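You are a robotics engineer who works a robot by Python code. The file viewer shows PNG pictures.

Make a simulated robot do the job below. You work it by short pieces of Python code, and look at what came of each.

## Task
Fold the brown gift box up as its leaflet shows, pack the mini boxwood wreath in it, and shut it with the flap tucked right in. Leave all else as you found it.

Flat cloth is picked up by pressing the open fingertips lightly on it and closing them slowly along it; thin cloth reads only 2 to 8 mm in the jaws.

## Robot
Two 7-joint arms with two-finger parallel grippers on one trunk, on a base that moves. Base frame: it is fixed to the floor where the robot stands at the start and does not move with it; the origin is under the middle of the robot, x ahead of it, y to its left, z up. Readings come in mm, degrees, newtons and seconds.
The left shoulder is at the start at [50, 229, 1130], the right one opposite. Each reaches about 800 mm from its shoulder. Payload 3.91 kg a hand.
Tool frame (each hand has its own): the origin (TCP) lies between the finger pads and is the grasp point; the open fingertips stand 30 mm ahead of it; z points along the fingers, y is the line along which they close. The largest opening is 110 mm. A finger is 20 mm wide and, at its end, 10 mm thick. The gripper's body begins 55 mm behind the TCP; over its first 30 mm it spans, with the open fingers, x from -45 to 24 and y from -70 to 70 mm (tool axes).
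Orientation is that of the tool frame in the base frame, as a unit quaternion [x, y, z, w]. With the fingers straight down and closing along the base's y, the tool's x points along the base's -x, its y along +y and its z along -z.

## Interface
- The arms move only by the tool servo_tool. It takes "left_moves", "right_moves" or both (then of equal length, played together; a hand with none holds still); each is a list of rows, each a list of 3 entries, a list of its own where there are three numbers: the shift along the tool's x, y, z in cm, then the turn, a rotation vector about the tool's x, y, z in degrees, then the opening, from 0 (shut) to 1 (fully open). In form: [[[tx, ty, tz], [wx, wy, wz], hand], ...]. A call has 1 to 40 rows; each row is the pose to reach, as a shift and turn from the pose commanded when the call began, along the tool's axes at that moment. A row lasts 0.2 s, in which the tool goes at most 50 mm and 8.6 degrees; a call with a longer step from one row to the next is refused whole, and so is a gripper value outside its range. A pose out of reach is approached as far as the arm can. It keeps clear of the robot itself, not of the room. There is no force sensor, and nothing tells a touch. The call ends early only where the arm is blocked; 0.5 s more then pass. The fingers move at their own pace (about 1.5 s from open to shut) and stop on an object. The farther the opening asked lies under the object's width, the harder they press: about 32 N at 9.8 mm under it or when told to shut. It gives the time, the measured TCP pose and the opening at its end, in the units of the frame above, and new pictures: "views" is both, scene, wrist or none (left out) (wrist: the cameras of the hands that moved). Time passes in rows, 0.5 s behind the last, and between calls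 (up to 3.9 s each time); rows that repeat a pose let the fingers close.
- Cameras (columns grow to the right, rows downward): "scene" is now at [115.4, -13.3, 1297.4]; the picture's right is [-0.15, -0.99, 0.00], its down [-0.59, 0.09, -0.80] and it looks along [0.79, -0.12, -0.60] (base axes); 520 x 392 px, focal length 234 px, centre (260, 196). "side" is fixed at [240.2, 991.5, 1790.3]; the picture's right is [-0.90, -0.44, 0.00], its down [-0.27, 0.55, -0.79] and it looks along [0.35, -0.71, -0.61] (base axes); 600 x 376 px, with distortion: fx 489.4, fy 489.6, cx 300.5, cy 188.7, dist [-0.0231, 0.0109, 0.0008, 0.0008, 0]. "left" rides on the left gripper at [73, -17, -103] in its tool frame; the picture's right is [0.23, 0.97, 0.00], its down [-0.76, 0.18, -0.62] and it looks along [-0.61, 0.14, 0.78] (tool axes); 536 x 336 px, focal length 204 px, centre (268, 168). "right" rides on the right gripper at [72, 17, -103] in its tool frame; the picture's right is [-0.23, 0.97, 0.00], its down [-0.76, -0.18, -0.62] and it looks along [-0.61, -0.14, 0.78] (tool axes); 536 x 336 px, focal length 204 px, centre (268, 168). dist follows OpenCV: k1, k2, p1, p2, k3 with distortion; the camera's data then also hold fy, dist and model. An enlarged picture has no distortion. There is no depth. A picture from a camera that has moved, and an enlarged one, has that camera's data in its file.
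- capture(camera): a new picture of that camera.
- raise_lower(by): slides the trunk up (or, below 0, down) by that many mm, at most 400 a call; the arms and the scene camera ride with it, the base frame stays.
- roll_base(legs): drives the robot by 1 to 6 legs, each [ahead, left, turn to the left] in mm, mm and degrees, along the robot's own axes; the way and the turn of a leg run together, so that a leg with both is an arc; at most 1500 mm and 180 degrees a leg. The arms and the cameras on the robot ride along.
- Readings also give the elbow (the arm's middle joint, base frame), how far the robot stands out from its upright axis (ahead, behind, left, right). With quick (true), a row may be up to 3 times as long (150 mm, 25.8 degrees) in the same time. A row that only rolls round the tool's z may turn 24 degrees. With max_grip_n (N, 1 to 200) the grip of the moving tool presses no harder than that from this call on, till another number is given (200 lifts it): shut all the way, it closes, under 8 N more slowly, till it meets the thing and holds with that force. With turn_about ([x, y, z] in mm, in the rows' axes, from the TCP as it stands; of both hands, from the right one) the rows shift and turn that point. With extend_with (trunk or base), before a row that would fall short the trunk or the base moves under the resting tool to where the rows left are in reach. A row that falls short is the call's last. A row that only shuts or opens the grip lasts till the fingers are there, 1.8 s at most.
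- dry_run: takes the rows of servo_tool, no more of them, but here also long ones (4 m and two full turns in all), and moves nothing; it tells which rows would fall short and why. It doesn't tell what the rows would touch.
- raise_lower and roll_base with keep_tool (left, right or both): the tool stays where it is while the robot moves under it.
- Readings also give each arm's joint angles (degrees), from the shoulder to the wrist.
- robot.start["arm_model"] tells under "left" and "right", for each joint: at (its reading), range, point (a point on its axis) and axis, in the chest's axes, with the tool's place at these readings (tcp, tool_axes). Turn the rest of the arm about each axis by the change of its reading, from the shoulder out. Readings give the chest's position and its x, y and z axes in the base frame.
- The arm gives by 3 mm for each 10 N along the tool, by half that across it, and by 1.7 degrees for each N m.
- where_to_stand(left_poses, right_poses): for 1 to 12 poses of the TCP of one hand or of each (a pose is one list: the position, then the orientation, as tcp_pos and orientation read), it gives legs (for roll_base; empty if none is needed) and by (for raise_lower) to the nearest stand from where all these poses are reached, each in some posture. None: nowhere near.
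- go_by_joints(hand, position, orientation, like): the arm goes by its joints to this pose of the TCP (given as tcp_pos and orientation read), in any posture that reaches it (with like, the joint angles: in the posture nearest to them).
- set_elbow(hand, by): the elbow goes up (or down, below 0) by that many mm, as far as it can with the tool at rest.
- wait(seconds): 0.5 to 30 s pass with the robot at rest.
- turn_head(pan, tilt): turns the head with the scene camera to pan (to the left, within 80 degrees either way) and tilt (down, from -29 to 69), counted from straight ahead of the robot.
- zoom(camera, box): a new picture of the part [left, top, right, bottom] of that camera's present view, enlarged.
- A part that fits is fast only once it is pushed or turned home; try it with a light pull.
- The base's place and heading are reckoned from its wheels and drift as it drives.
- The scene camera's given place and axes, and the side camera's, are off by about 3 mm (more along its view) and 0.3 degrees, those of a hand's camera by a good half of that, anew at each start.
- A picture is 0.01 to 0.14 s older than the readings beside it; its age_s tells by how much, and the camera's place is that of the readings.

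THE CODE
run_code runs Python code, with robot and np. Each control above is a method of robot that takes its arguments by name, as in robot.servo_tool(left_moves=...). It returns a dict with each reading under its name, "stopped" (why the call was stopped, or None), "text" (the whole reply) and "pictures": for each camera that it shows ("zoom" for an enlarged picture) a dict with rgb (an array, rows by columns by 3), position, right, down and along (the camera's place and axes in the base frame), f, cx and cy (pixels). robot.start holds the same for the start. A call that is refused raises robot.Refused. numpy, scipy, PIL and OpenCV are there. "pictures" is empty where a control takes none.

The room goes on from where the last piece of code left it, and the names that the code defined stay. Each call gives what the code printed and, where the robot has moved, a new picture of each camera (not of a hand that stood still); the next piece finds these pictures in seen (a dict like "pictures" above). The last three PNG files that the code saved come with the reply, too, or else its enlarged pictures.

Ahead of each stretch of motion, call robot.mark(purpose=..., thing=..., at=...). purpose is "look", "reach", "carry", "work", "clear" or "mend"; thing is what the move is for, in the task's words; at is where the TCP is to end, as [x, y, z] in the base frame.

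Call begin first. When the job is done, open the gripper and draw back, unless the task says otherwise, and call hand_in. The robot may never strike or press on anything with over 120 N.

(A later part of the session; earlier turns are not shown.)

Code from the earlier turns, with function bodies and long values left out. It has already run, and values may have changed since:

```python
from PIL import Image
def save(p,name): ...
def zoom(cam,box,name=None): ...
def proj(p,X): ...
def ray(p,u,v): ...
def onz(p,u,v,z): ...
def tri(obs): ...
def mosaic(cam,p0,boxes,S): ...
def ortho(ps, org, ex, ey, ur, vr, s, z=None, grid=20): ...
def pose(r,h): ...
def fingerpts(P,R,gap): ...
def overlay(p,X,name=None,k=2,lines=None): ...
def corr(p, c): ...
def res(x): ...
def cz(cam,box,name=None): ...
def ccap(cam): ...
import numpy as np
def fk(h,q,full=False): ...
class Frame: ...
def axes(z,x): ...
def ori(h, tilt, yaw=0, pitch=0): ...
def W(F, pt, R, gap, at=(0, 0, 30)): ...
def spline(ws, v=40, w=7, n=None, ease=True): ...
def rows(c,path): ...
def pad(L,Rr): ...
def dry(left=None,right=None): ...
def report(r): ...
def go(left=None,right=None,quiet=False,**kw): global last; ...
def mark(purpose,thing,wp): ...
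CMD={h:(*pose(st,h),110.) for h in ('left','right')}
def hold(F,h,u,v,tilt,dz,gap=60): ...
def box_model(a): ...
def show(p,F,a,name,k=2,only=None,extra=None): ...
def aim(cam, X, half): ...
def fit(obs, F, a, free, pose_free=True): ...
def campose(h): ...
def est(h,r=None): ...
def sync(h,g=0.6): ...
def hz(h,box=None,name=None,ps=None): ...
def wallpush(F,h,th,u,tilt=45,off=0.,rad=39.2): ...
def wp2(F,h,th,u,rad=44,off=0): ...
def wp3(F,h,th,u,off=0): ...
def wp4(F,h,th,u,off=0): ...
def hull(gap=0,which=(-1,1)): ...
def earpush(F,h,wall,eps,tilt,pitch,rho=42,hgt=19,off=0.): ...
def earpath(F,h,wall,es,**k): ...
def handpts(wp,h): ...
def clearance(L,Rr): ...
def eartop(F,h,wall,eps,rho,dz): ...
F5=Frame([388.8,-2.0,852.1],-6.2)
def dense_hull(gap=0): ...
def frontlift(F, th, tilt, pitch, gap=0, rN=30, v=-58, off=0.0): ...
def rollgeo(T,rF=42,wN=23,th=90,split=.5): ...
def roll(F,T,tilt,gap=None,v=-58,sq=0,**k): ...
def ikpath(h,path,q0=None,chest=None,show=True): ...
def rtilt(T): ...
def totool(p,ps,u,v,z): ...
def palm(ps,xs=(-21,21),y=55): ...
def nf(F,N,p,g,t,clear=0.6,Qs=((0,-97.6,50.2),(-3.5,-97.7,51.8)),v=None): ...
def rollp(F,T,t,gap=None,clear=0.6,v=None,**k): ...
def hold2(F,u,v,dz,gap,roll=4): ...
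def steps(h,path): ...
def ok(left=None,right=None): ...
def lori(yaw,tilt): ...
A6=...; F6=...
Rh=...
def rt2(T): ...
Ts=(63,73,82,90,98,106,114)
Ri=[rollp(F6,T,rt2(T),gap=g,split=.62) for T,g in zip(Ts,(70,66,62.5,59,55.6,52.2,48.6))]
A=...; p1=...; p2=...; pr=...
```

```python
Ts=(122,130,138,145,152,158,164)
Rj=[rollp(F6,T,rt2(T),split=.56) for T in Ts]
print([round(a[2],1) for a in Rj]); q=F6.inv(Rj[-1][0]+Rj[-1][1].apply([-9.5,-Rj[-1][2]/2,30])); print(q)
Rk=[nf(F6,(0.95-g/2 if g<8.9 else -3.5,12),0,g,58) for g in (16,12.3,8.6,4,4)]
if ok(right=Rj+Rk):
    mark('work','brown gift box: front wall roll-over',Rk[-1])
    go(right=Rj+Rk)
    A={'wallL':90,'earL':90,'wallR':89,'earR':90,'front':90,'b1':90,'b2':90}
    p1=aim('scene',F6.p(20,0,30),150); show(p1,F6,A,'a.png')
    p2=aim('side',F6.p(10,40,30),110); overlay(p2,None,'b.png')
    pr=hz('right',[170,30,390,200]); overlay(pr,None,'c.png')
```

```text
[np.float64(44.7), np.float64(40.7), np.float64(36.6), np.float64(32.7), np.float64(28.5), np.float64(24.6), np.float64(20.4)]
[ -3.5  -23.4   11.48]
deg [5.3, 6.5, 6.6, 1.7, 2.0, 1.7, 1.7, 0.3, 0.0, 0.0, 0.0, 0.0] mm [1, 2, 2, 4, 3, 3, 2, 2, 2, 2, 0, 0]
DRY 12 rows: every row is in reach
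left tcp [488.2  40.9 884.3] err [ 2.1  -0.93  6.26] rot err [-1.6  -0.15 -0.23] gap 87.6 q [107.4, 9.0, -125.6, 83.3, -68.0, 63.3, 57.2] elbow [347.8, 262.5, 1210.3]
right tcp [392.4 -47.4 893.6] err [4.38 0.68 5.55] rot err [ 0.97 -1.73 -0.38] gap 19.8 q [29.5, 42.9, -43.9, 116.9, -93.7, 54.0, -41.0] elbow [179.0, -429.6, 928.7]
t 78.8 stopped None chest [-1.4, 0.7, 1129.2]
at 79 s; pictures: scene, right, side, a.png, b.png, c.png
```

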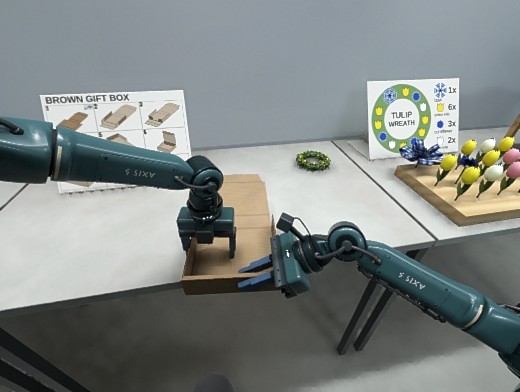

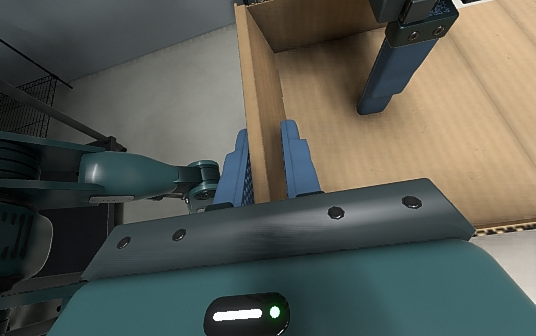

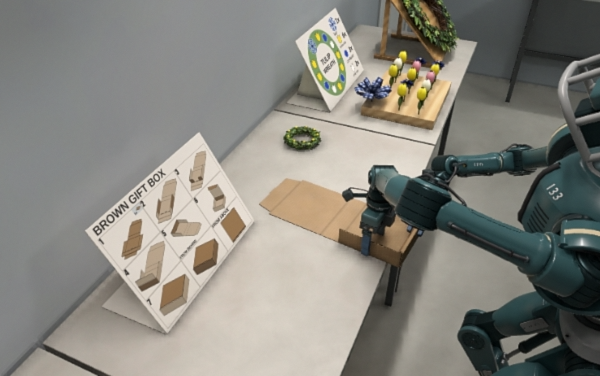

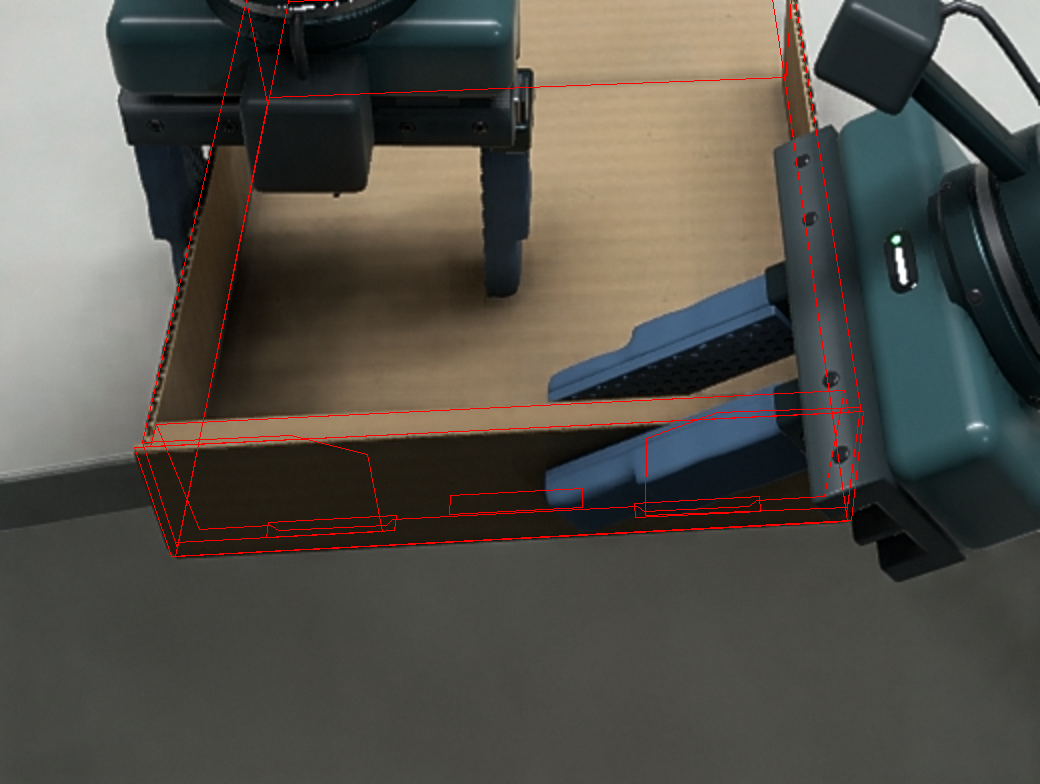

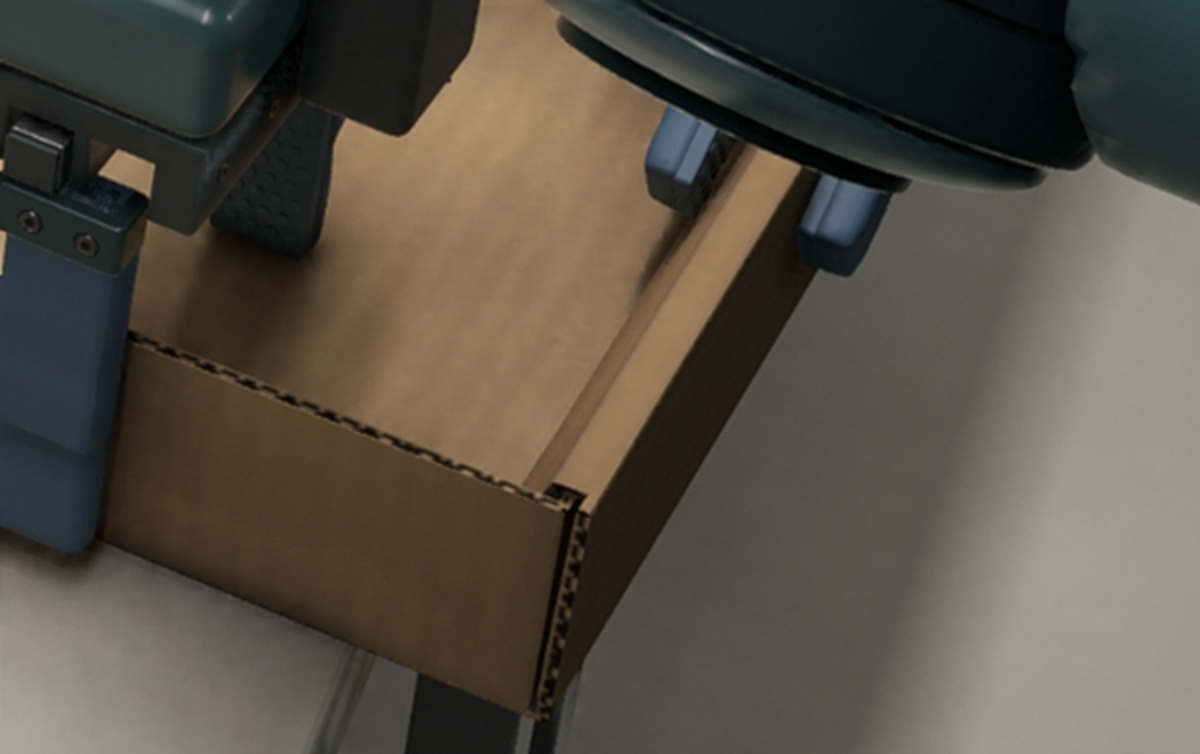

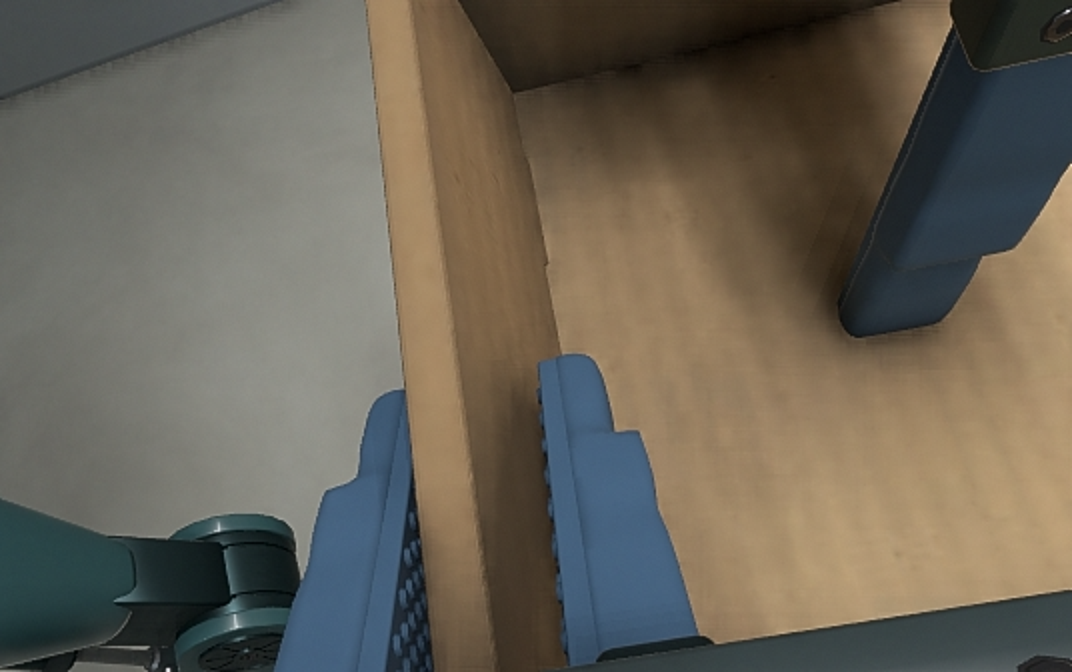

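```python
v0=F6.inv(CMD['right'][0]+CMD['right'][1].apply([-9.5,0,30]))[1]; print(v0)
Rl=[nf(F6,(c,w_),0,0,58,v=v0) for c,w_ in ((1.5,15),(2,18),(2,20),(2,20.5),(2,20.5))]
mark('work','brown gift box: front wall roll-over',Rl[-1])
go(right=Rl)
p1=aim('scene',F6.p(20,0,30),150); show(p1,F6,A,'a.png')
p2=aim('side',F6.p(10,40,30),110); overlay(p2,None,'b.png')
pr=hz('right',[170,30,390,200]); overlay(pr,None,'c.png')
```

```text
-23.0471429622303
left tcp [488.1  39.5 882.4] err [ 2.   -2.33  4.36] rot err [-1.72 -0.26 -0.12] gap 88.0 q [107.4, 9.0, -125.6, 83.3, -68.0, 63.2, 57.3] elbow [347.8, 262.5, 1210.3]
right tcp [388.2 -46.6 896.7] err [-0.86  1.57  0.15] rot err [-0.08 -0.06  0.05] gap 8.7 q [30.6, 42.9, -44.2, 117.3, -93.2, 56.0, -39.1] elbow [182.4, -430.6, 934.8]
t 80.4 stopped None chest [-1.4, 0.6, 1129.2]
at 80 s; pictures: scene, right, side, a.png, b.png, c.png
```

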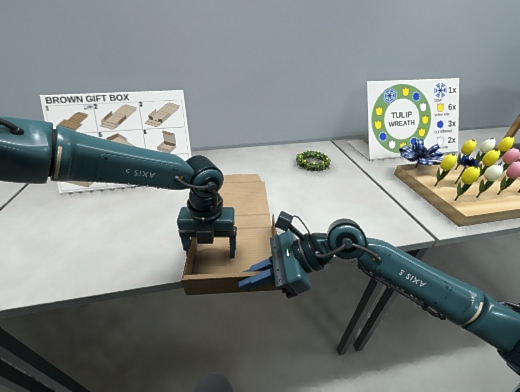

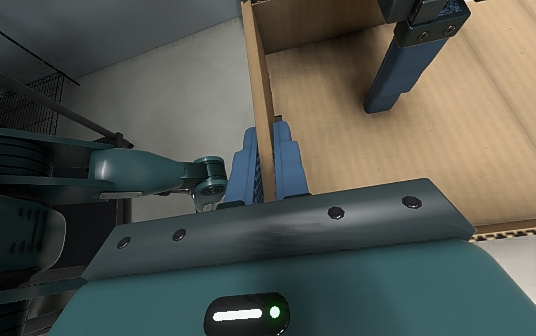

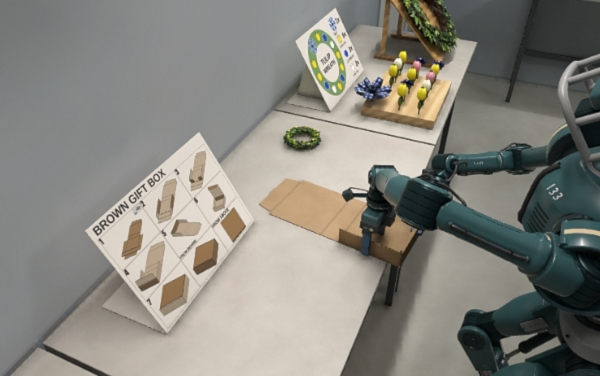

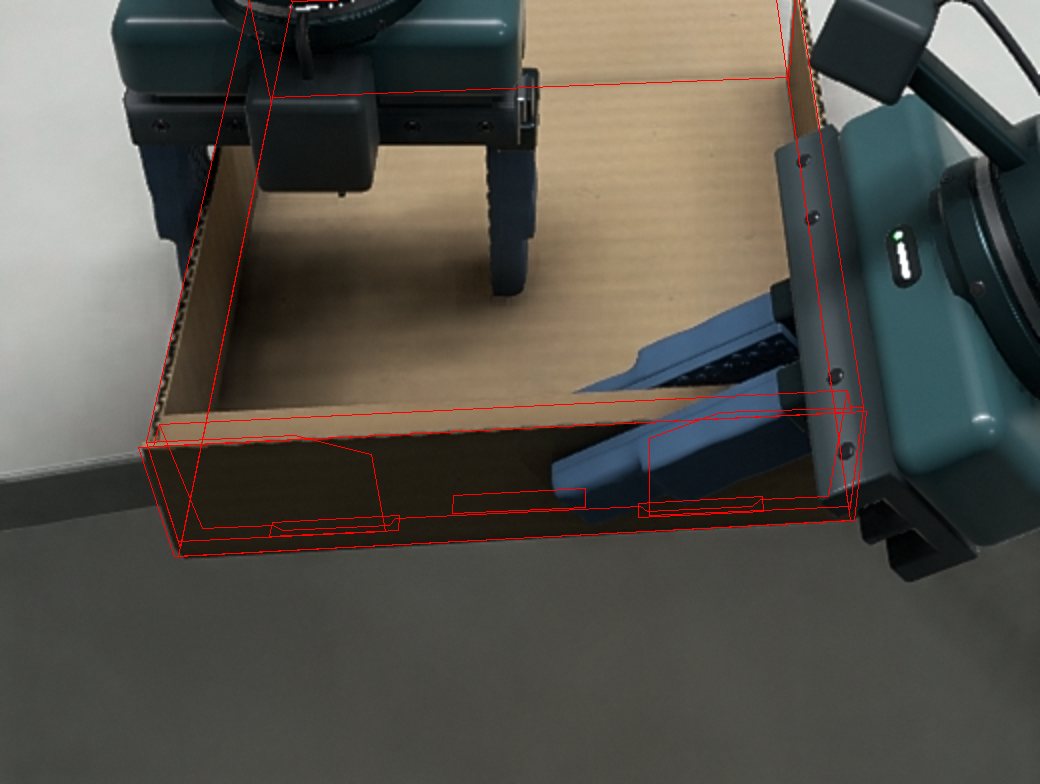

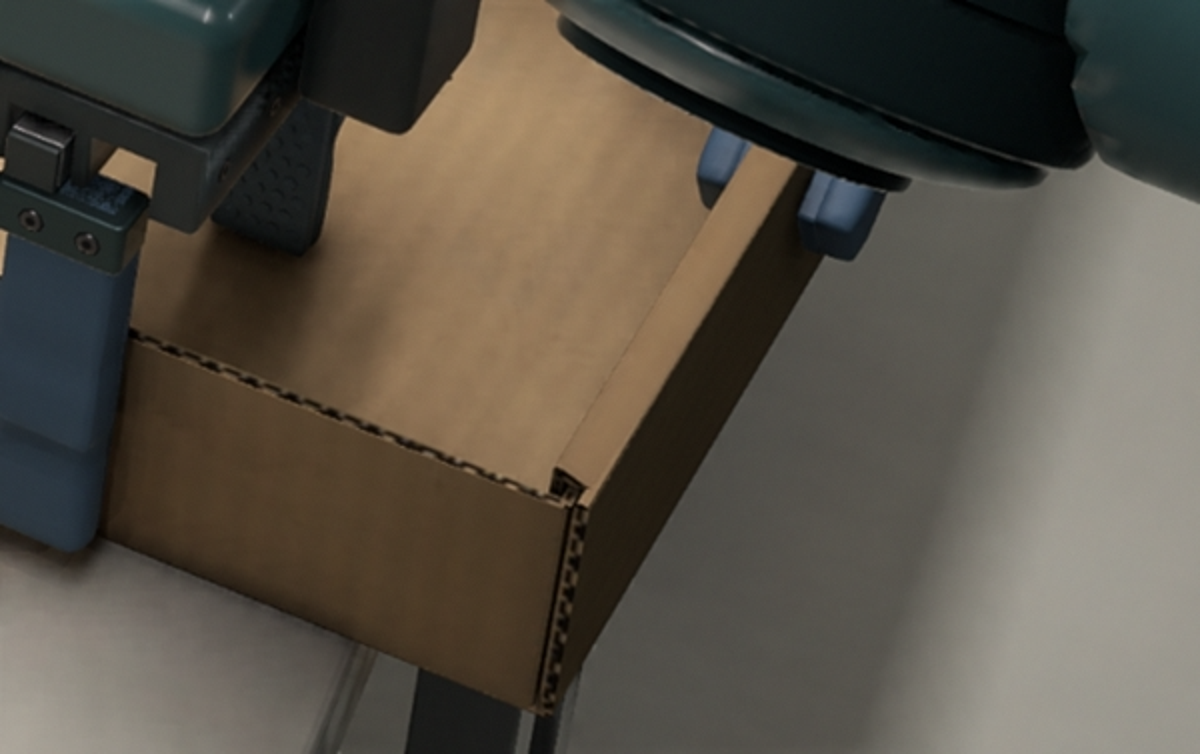

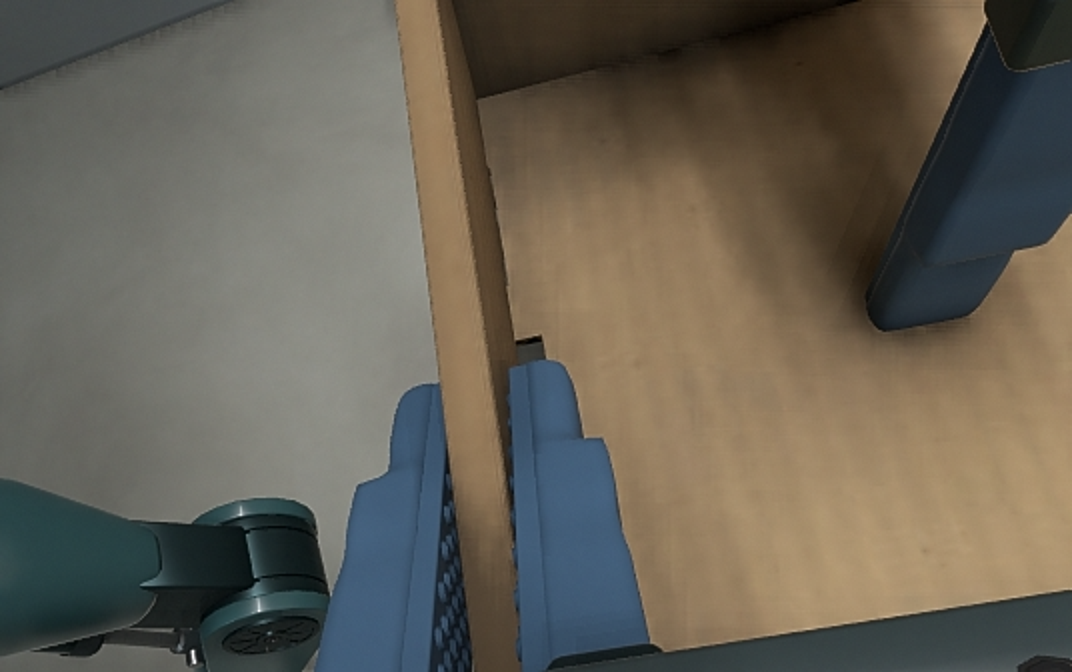

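```python
Rl=[nf(F6,(c,w_),0,0,58,v=vv) for c,w_,vv in ((1.5,20.5,v0),(1.3,18.5,v0-0.7),(1,16,v0-1.4),(1,14,v0-2),(1,13.5,v0-2))]
mark('work','brown gift box: front wall tabs',Rl[-1])
go(right=Rl,max_grip_n=12)
p1=aim('scene',F6.p(20,0,30),150); show(p1,F6,A,'a.png')
p2=aim('side',F6.p(10,40,30),110); overlay(p2,None,'b.png')
pr=hz('right',[170,30,390,200]); overlay(pr,None,'c.png')
```

```text
left tcp [488.   39.4 882.4] err [ 1.9  -2.43  4.36] rot err [-1.72 -0.37 -0.13] gap 88.0 q [107.4, 8.9, -125.6, 83.3, -68.0, 63.1, 57.3] elbow [347.9, 259.7, 1210.1]
right tcp [387.6 -46.1 895.8] err [-0.28  3.97  6.25] rot err [ 0.27 -0.24  0.34] gap 9.3 q [30.4, 43.0, -44.1, 117.1, -93.0, 55.8, -39.8] elbow [181.2, -431.1, 933.2]
t 81.6 stopped None chest [-1.9, 0.8, 1129.3]
at 82 s; pictures: scene, side, a.png, b.png, c.png
```

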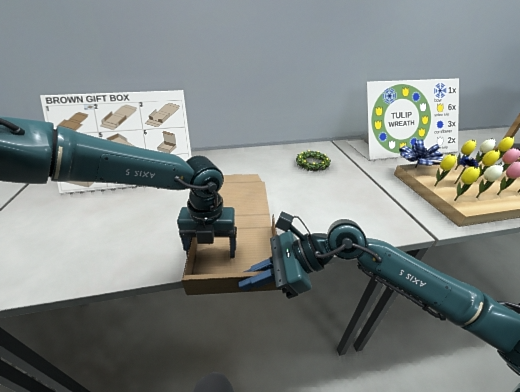

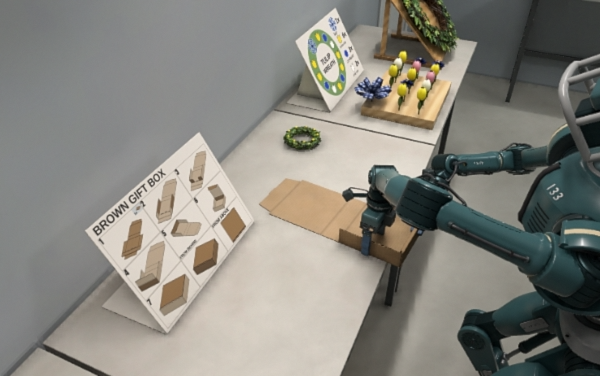

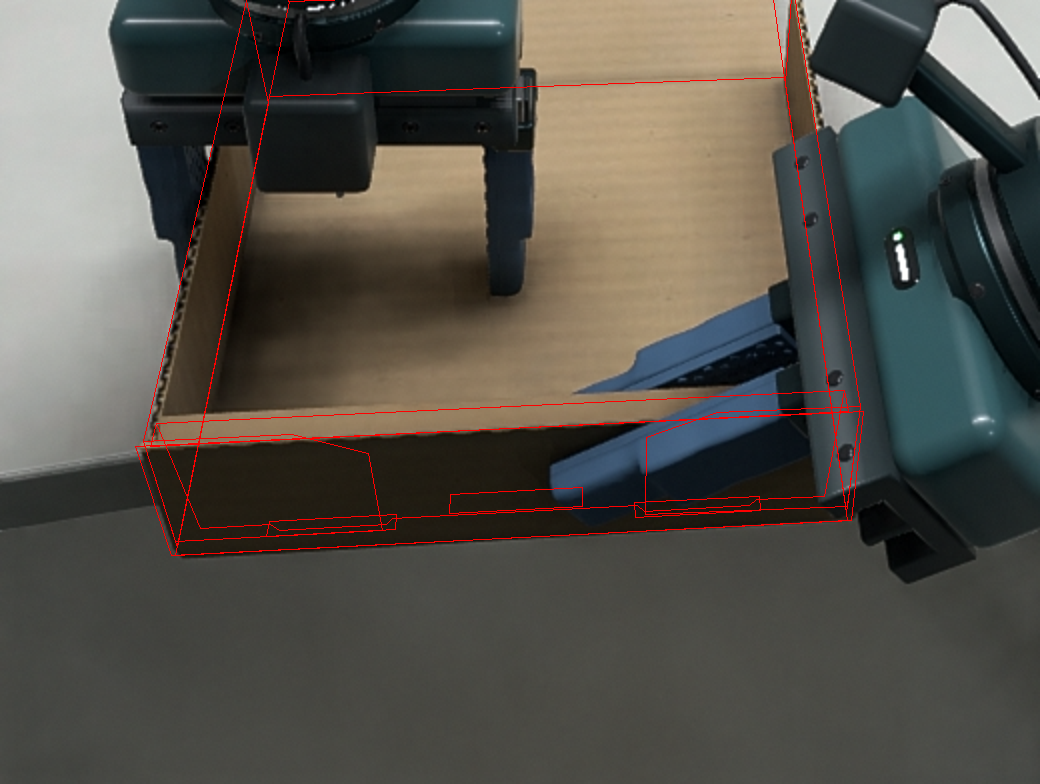

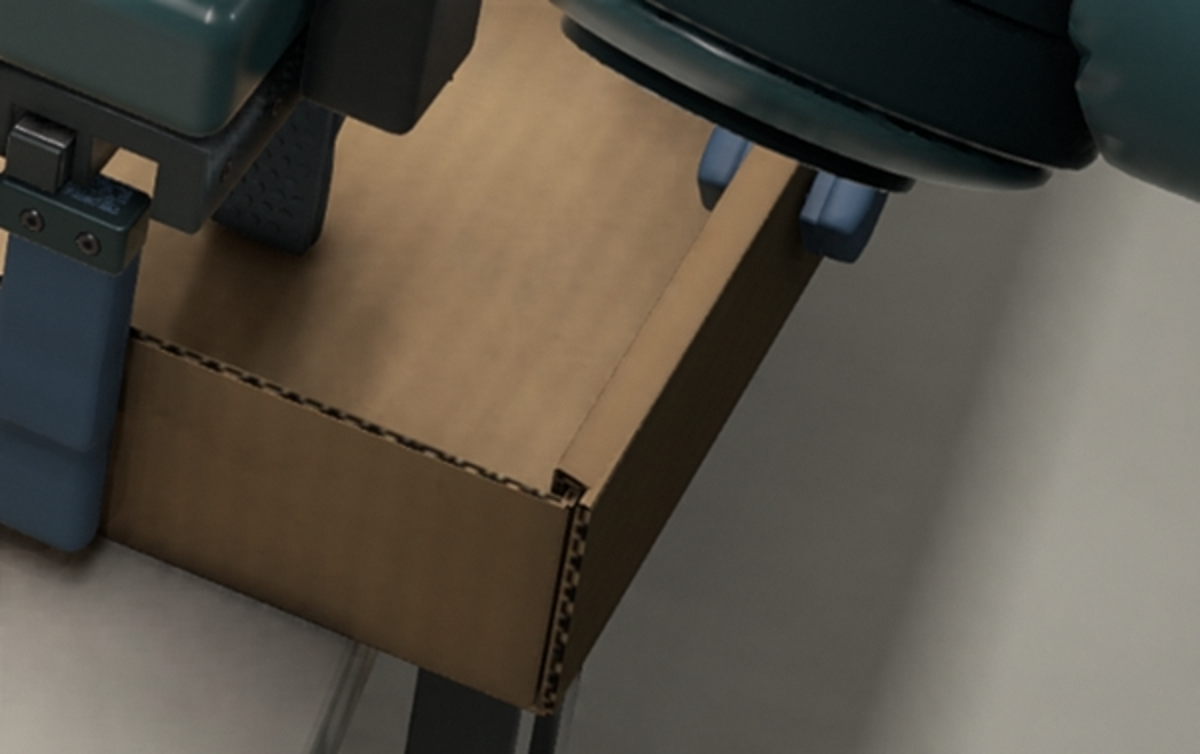

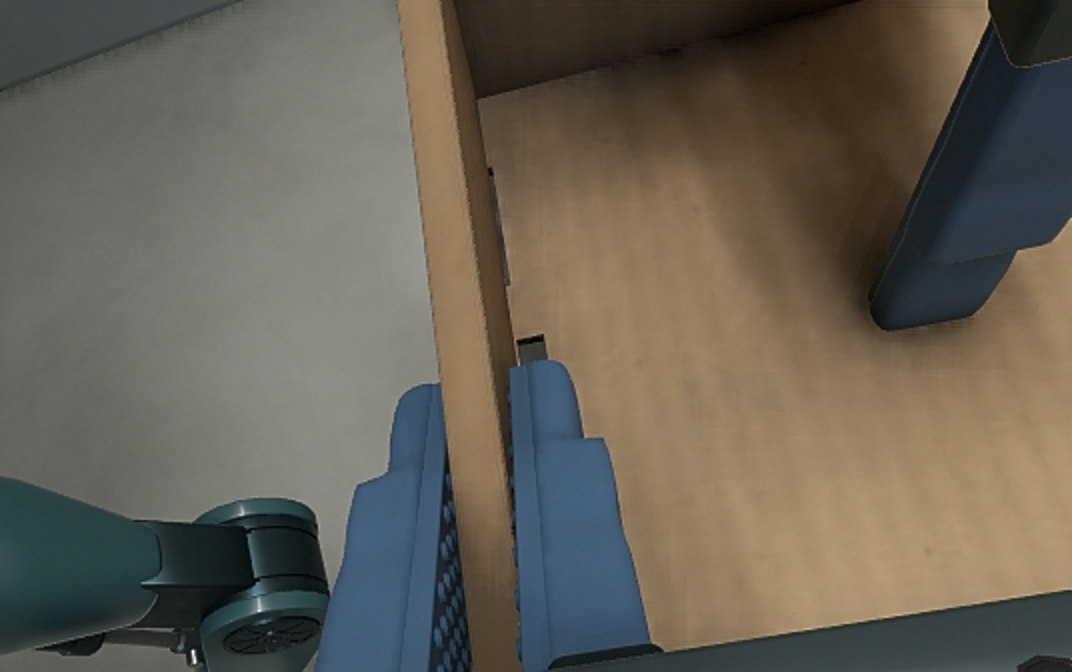

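```python
p2=aim('side',F6.p(0,95,35),55); im=Image.fromarray(p2['rgb']).resize((1500,942),Image.BICUBIC); im.save('a.png')
pr=hz('right',[235,45,325,135]); Image.fromarray(pr['rgb']).resize((1608,1008),Image.BICUBIC).save('b.png')
p1=aim('scene',F6.p(0,80,45),60); overlay(p1,None,'c.png')
```

```text
at 82 s; pictures: a.png, b.png, c.png
```

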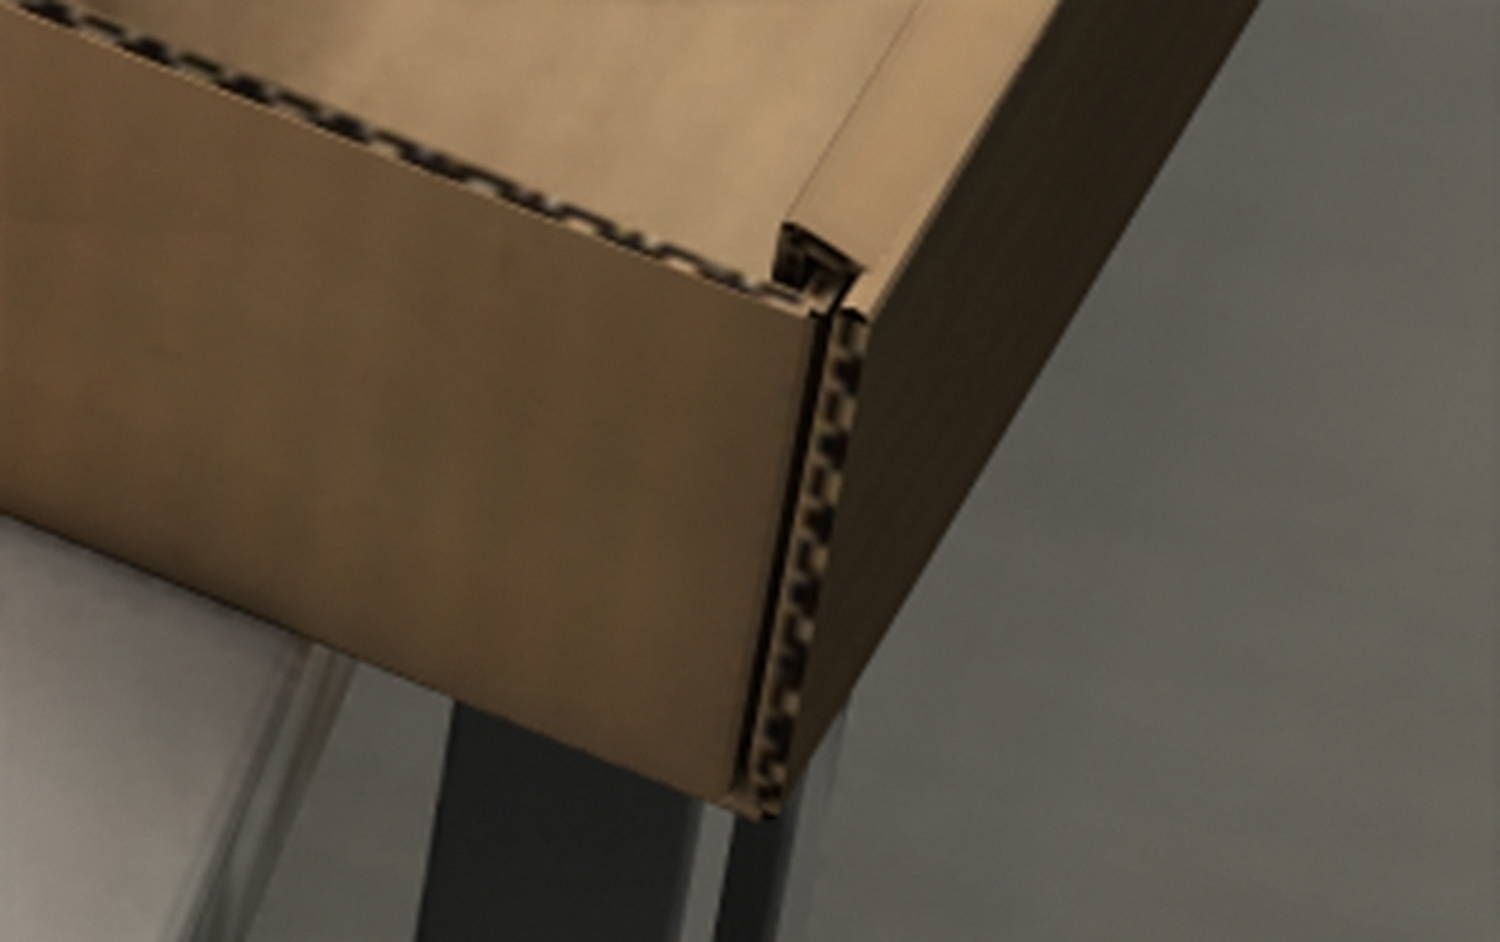

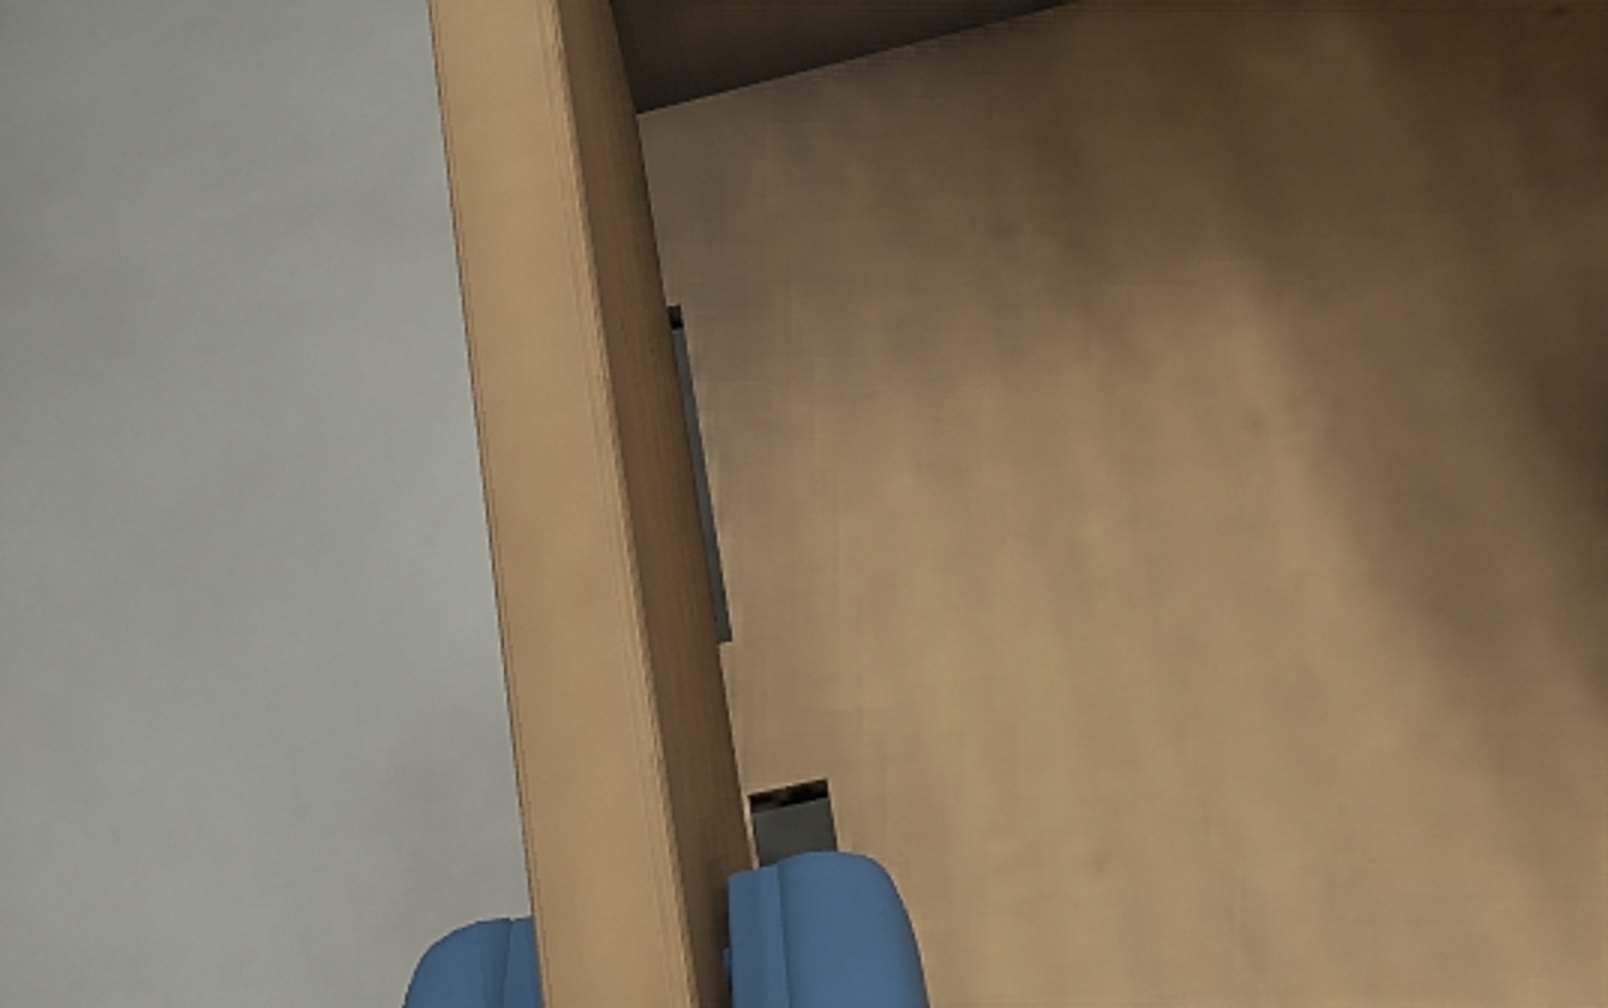

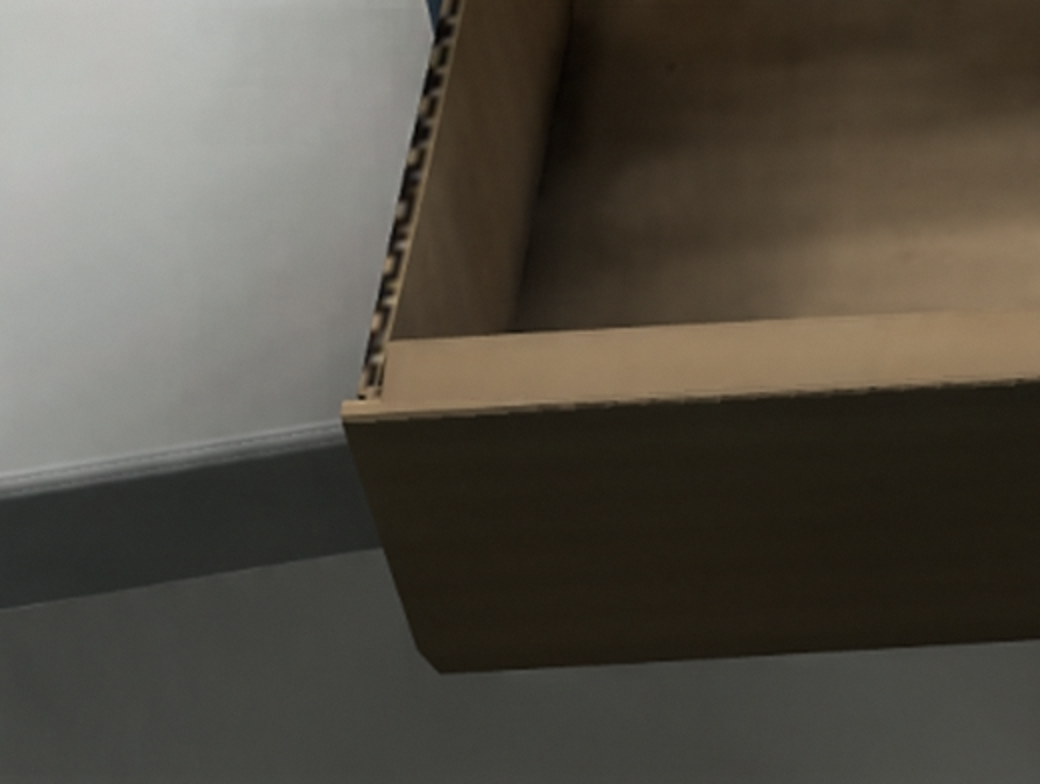

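```python
ps=est('right')
for q,t in (((827,779),(12.4,19.4)),((748,795),(6.3,19.4)),((680,304),(6.7,71.5)),((733,641),(6.7,34.8))):
    print(F6.inv(onz(pr,q[0]/3,q[1]/3,852.1)),t)
print('tips',F6.inv(ps[0]+ps[1].apply([-9.5,0,30])),'edge',F6.inv(ps[0]+ps[1].apply([-22,0,-55])))
p1=aim('scene',F6.p(70,0,30),175); show(p1,F6,{'wallL':90,'earL':90,'wallR':87,'earR':90,'front':90,'b1':76,'b2':104},'a.png')
pl=hz('left',[330,80,536,260]); show(pl,F6,{'wallR':87},'b.png')
prr=hz('right',[380,150,536,300]); show(prr,F6,{'wallR':87},'c.png')
```

```text
[11.2  18.86  0.  ] (12.4, 19.4)
[ 4.58 18.91  0.  ] (6.3, 19.4)
[ 4.92 71.73  0.  ] (6.7, 71.5)
[ 5.22 34.3   0.  ] (6.7, 34.8)
tips [ -0.07 -21.54  19.65] edge [   0.27 -100.42   53.69]
at 82 s; pictures: a.png, b.png, c.png
```

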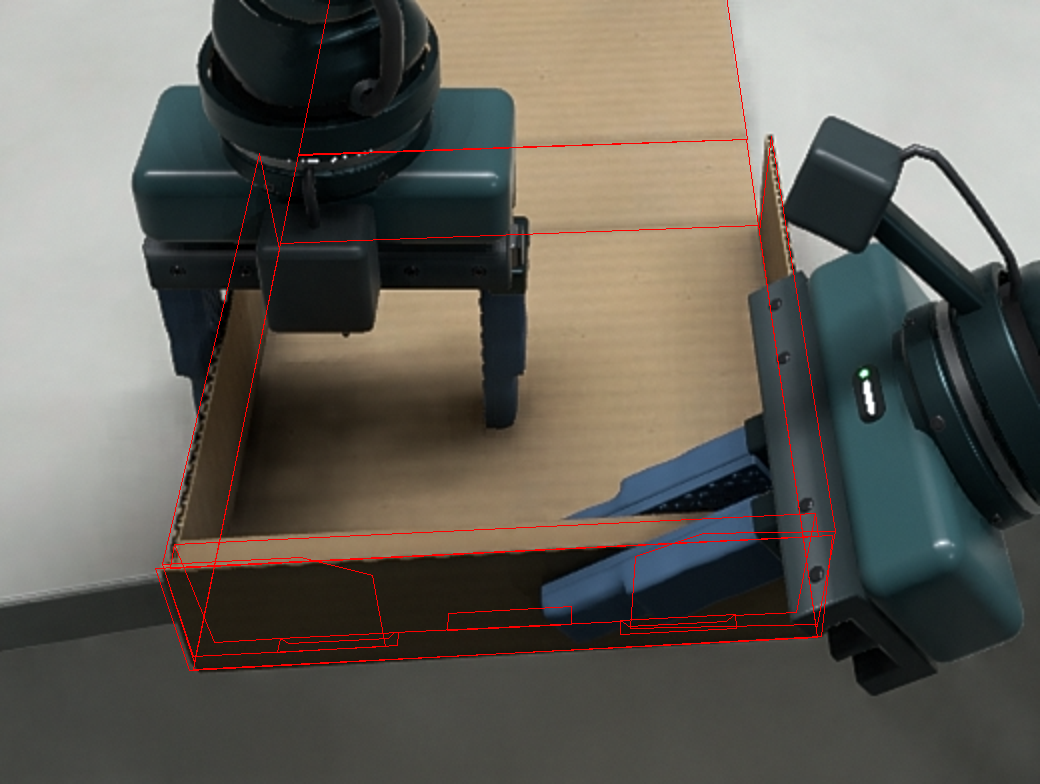

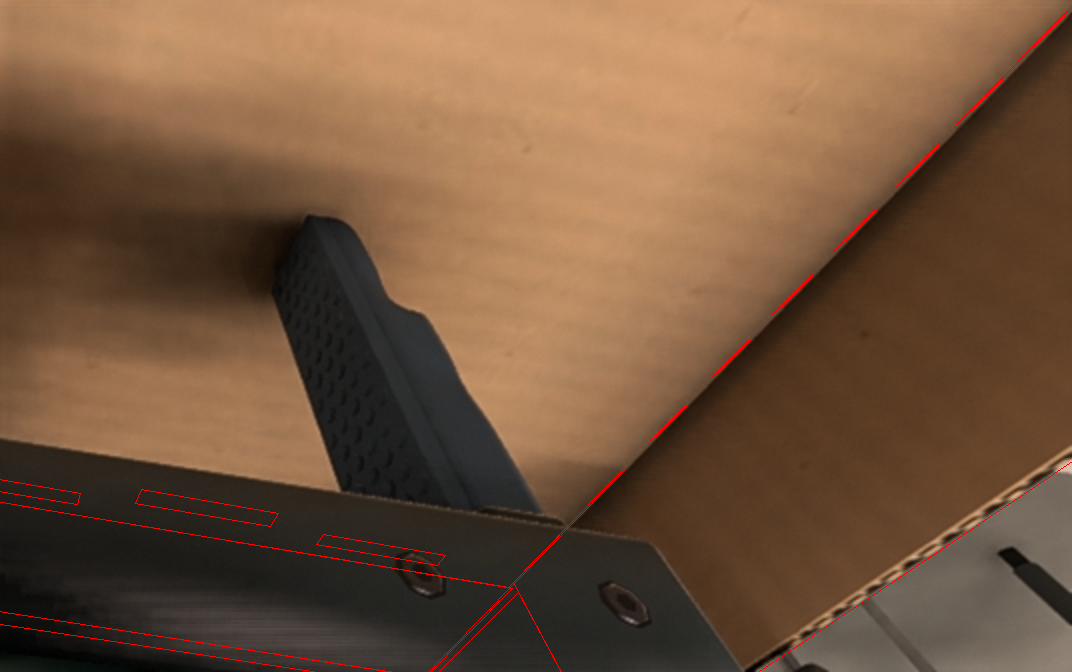

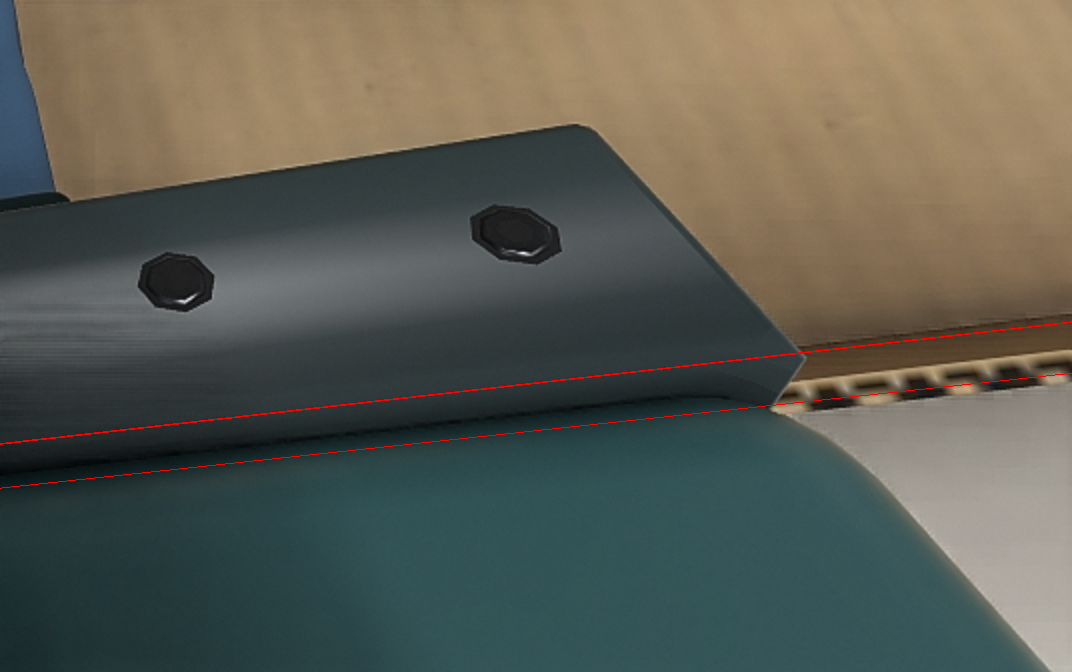

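```python
Rl=[nf(F6,(0.8,w_),0,0,t,v=vv) for w_,t,vv in ((18.5,58,-23),(19,61,-22.3),(18.5,64.5,-21.3),(17,66,-19.5),(15.5,66,-18.5),(14.5,66,-18.3),(14.5,66,-18.3))]
mark('work','brown gift box: front wall tabs',Rl[-1])
go(right=Rl,max_grip_n=8)
ps=est('right'); print('tips',F6.inv(ps[0]+ps[1].apply([-9.5,0,30])),'edge',F6.inv(ps[0]+ps[1].apply([-22,0,-55])))
p2=aim('side',F6.p(0,95,35),55); im=Image.fromarray(p2['rgb']).resize((1500,942),Image.BICUBIC); im.save('a.png')
pr=hz('right',[215,50,335,150]); overlay(pr,None,'b.png')
p1=aim('scene',F6.p(70,0,30),175); show(p1,F6,{'wallL':90,'earL':90,'wallR':90,'earR':90,'front':90,'b1':90,'b2':90},'c.png')
```

```text
left tcp [488.   39.2 882.8] err [ 1.9  -2.63  4.76] rot err [-1.73 -0.49 -0.13] gap 88.0 q [107.4, 9.0, -125.6, 83.3, -68.2, 63.0, 57.3] elbow [348.2, 262.4, 1212.2]
right tcp [387.5 -48.  894.8] err [-0.52 -1.54  7.32] rot err [-0.65 -0.59  0.14] gap 9.6 q [25.4, 42.9, -41.3, 115.6, -86.7, 51.2, -48.5] elbow [163.2, -432.0, 920.5]
t 83.2 stopped None chest [-1.1, 0.6, 1128.3]
tips [  0.94 -19.77  21.13] edge [   0.87 -102.26   45.14]
at 83 s; pictures: scene, right, side, a.png, b.png, c.png
```

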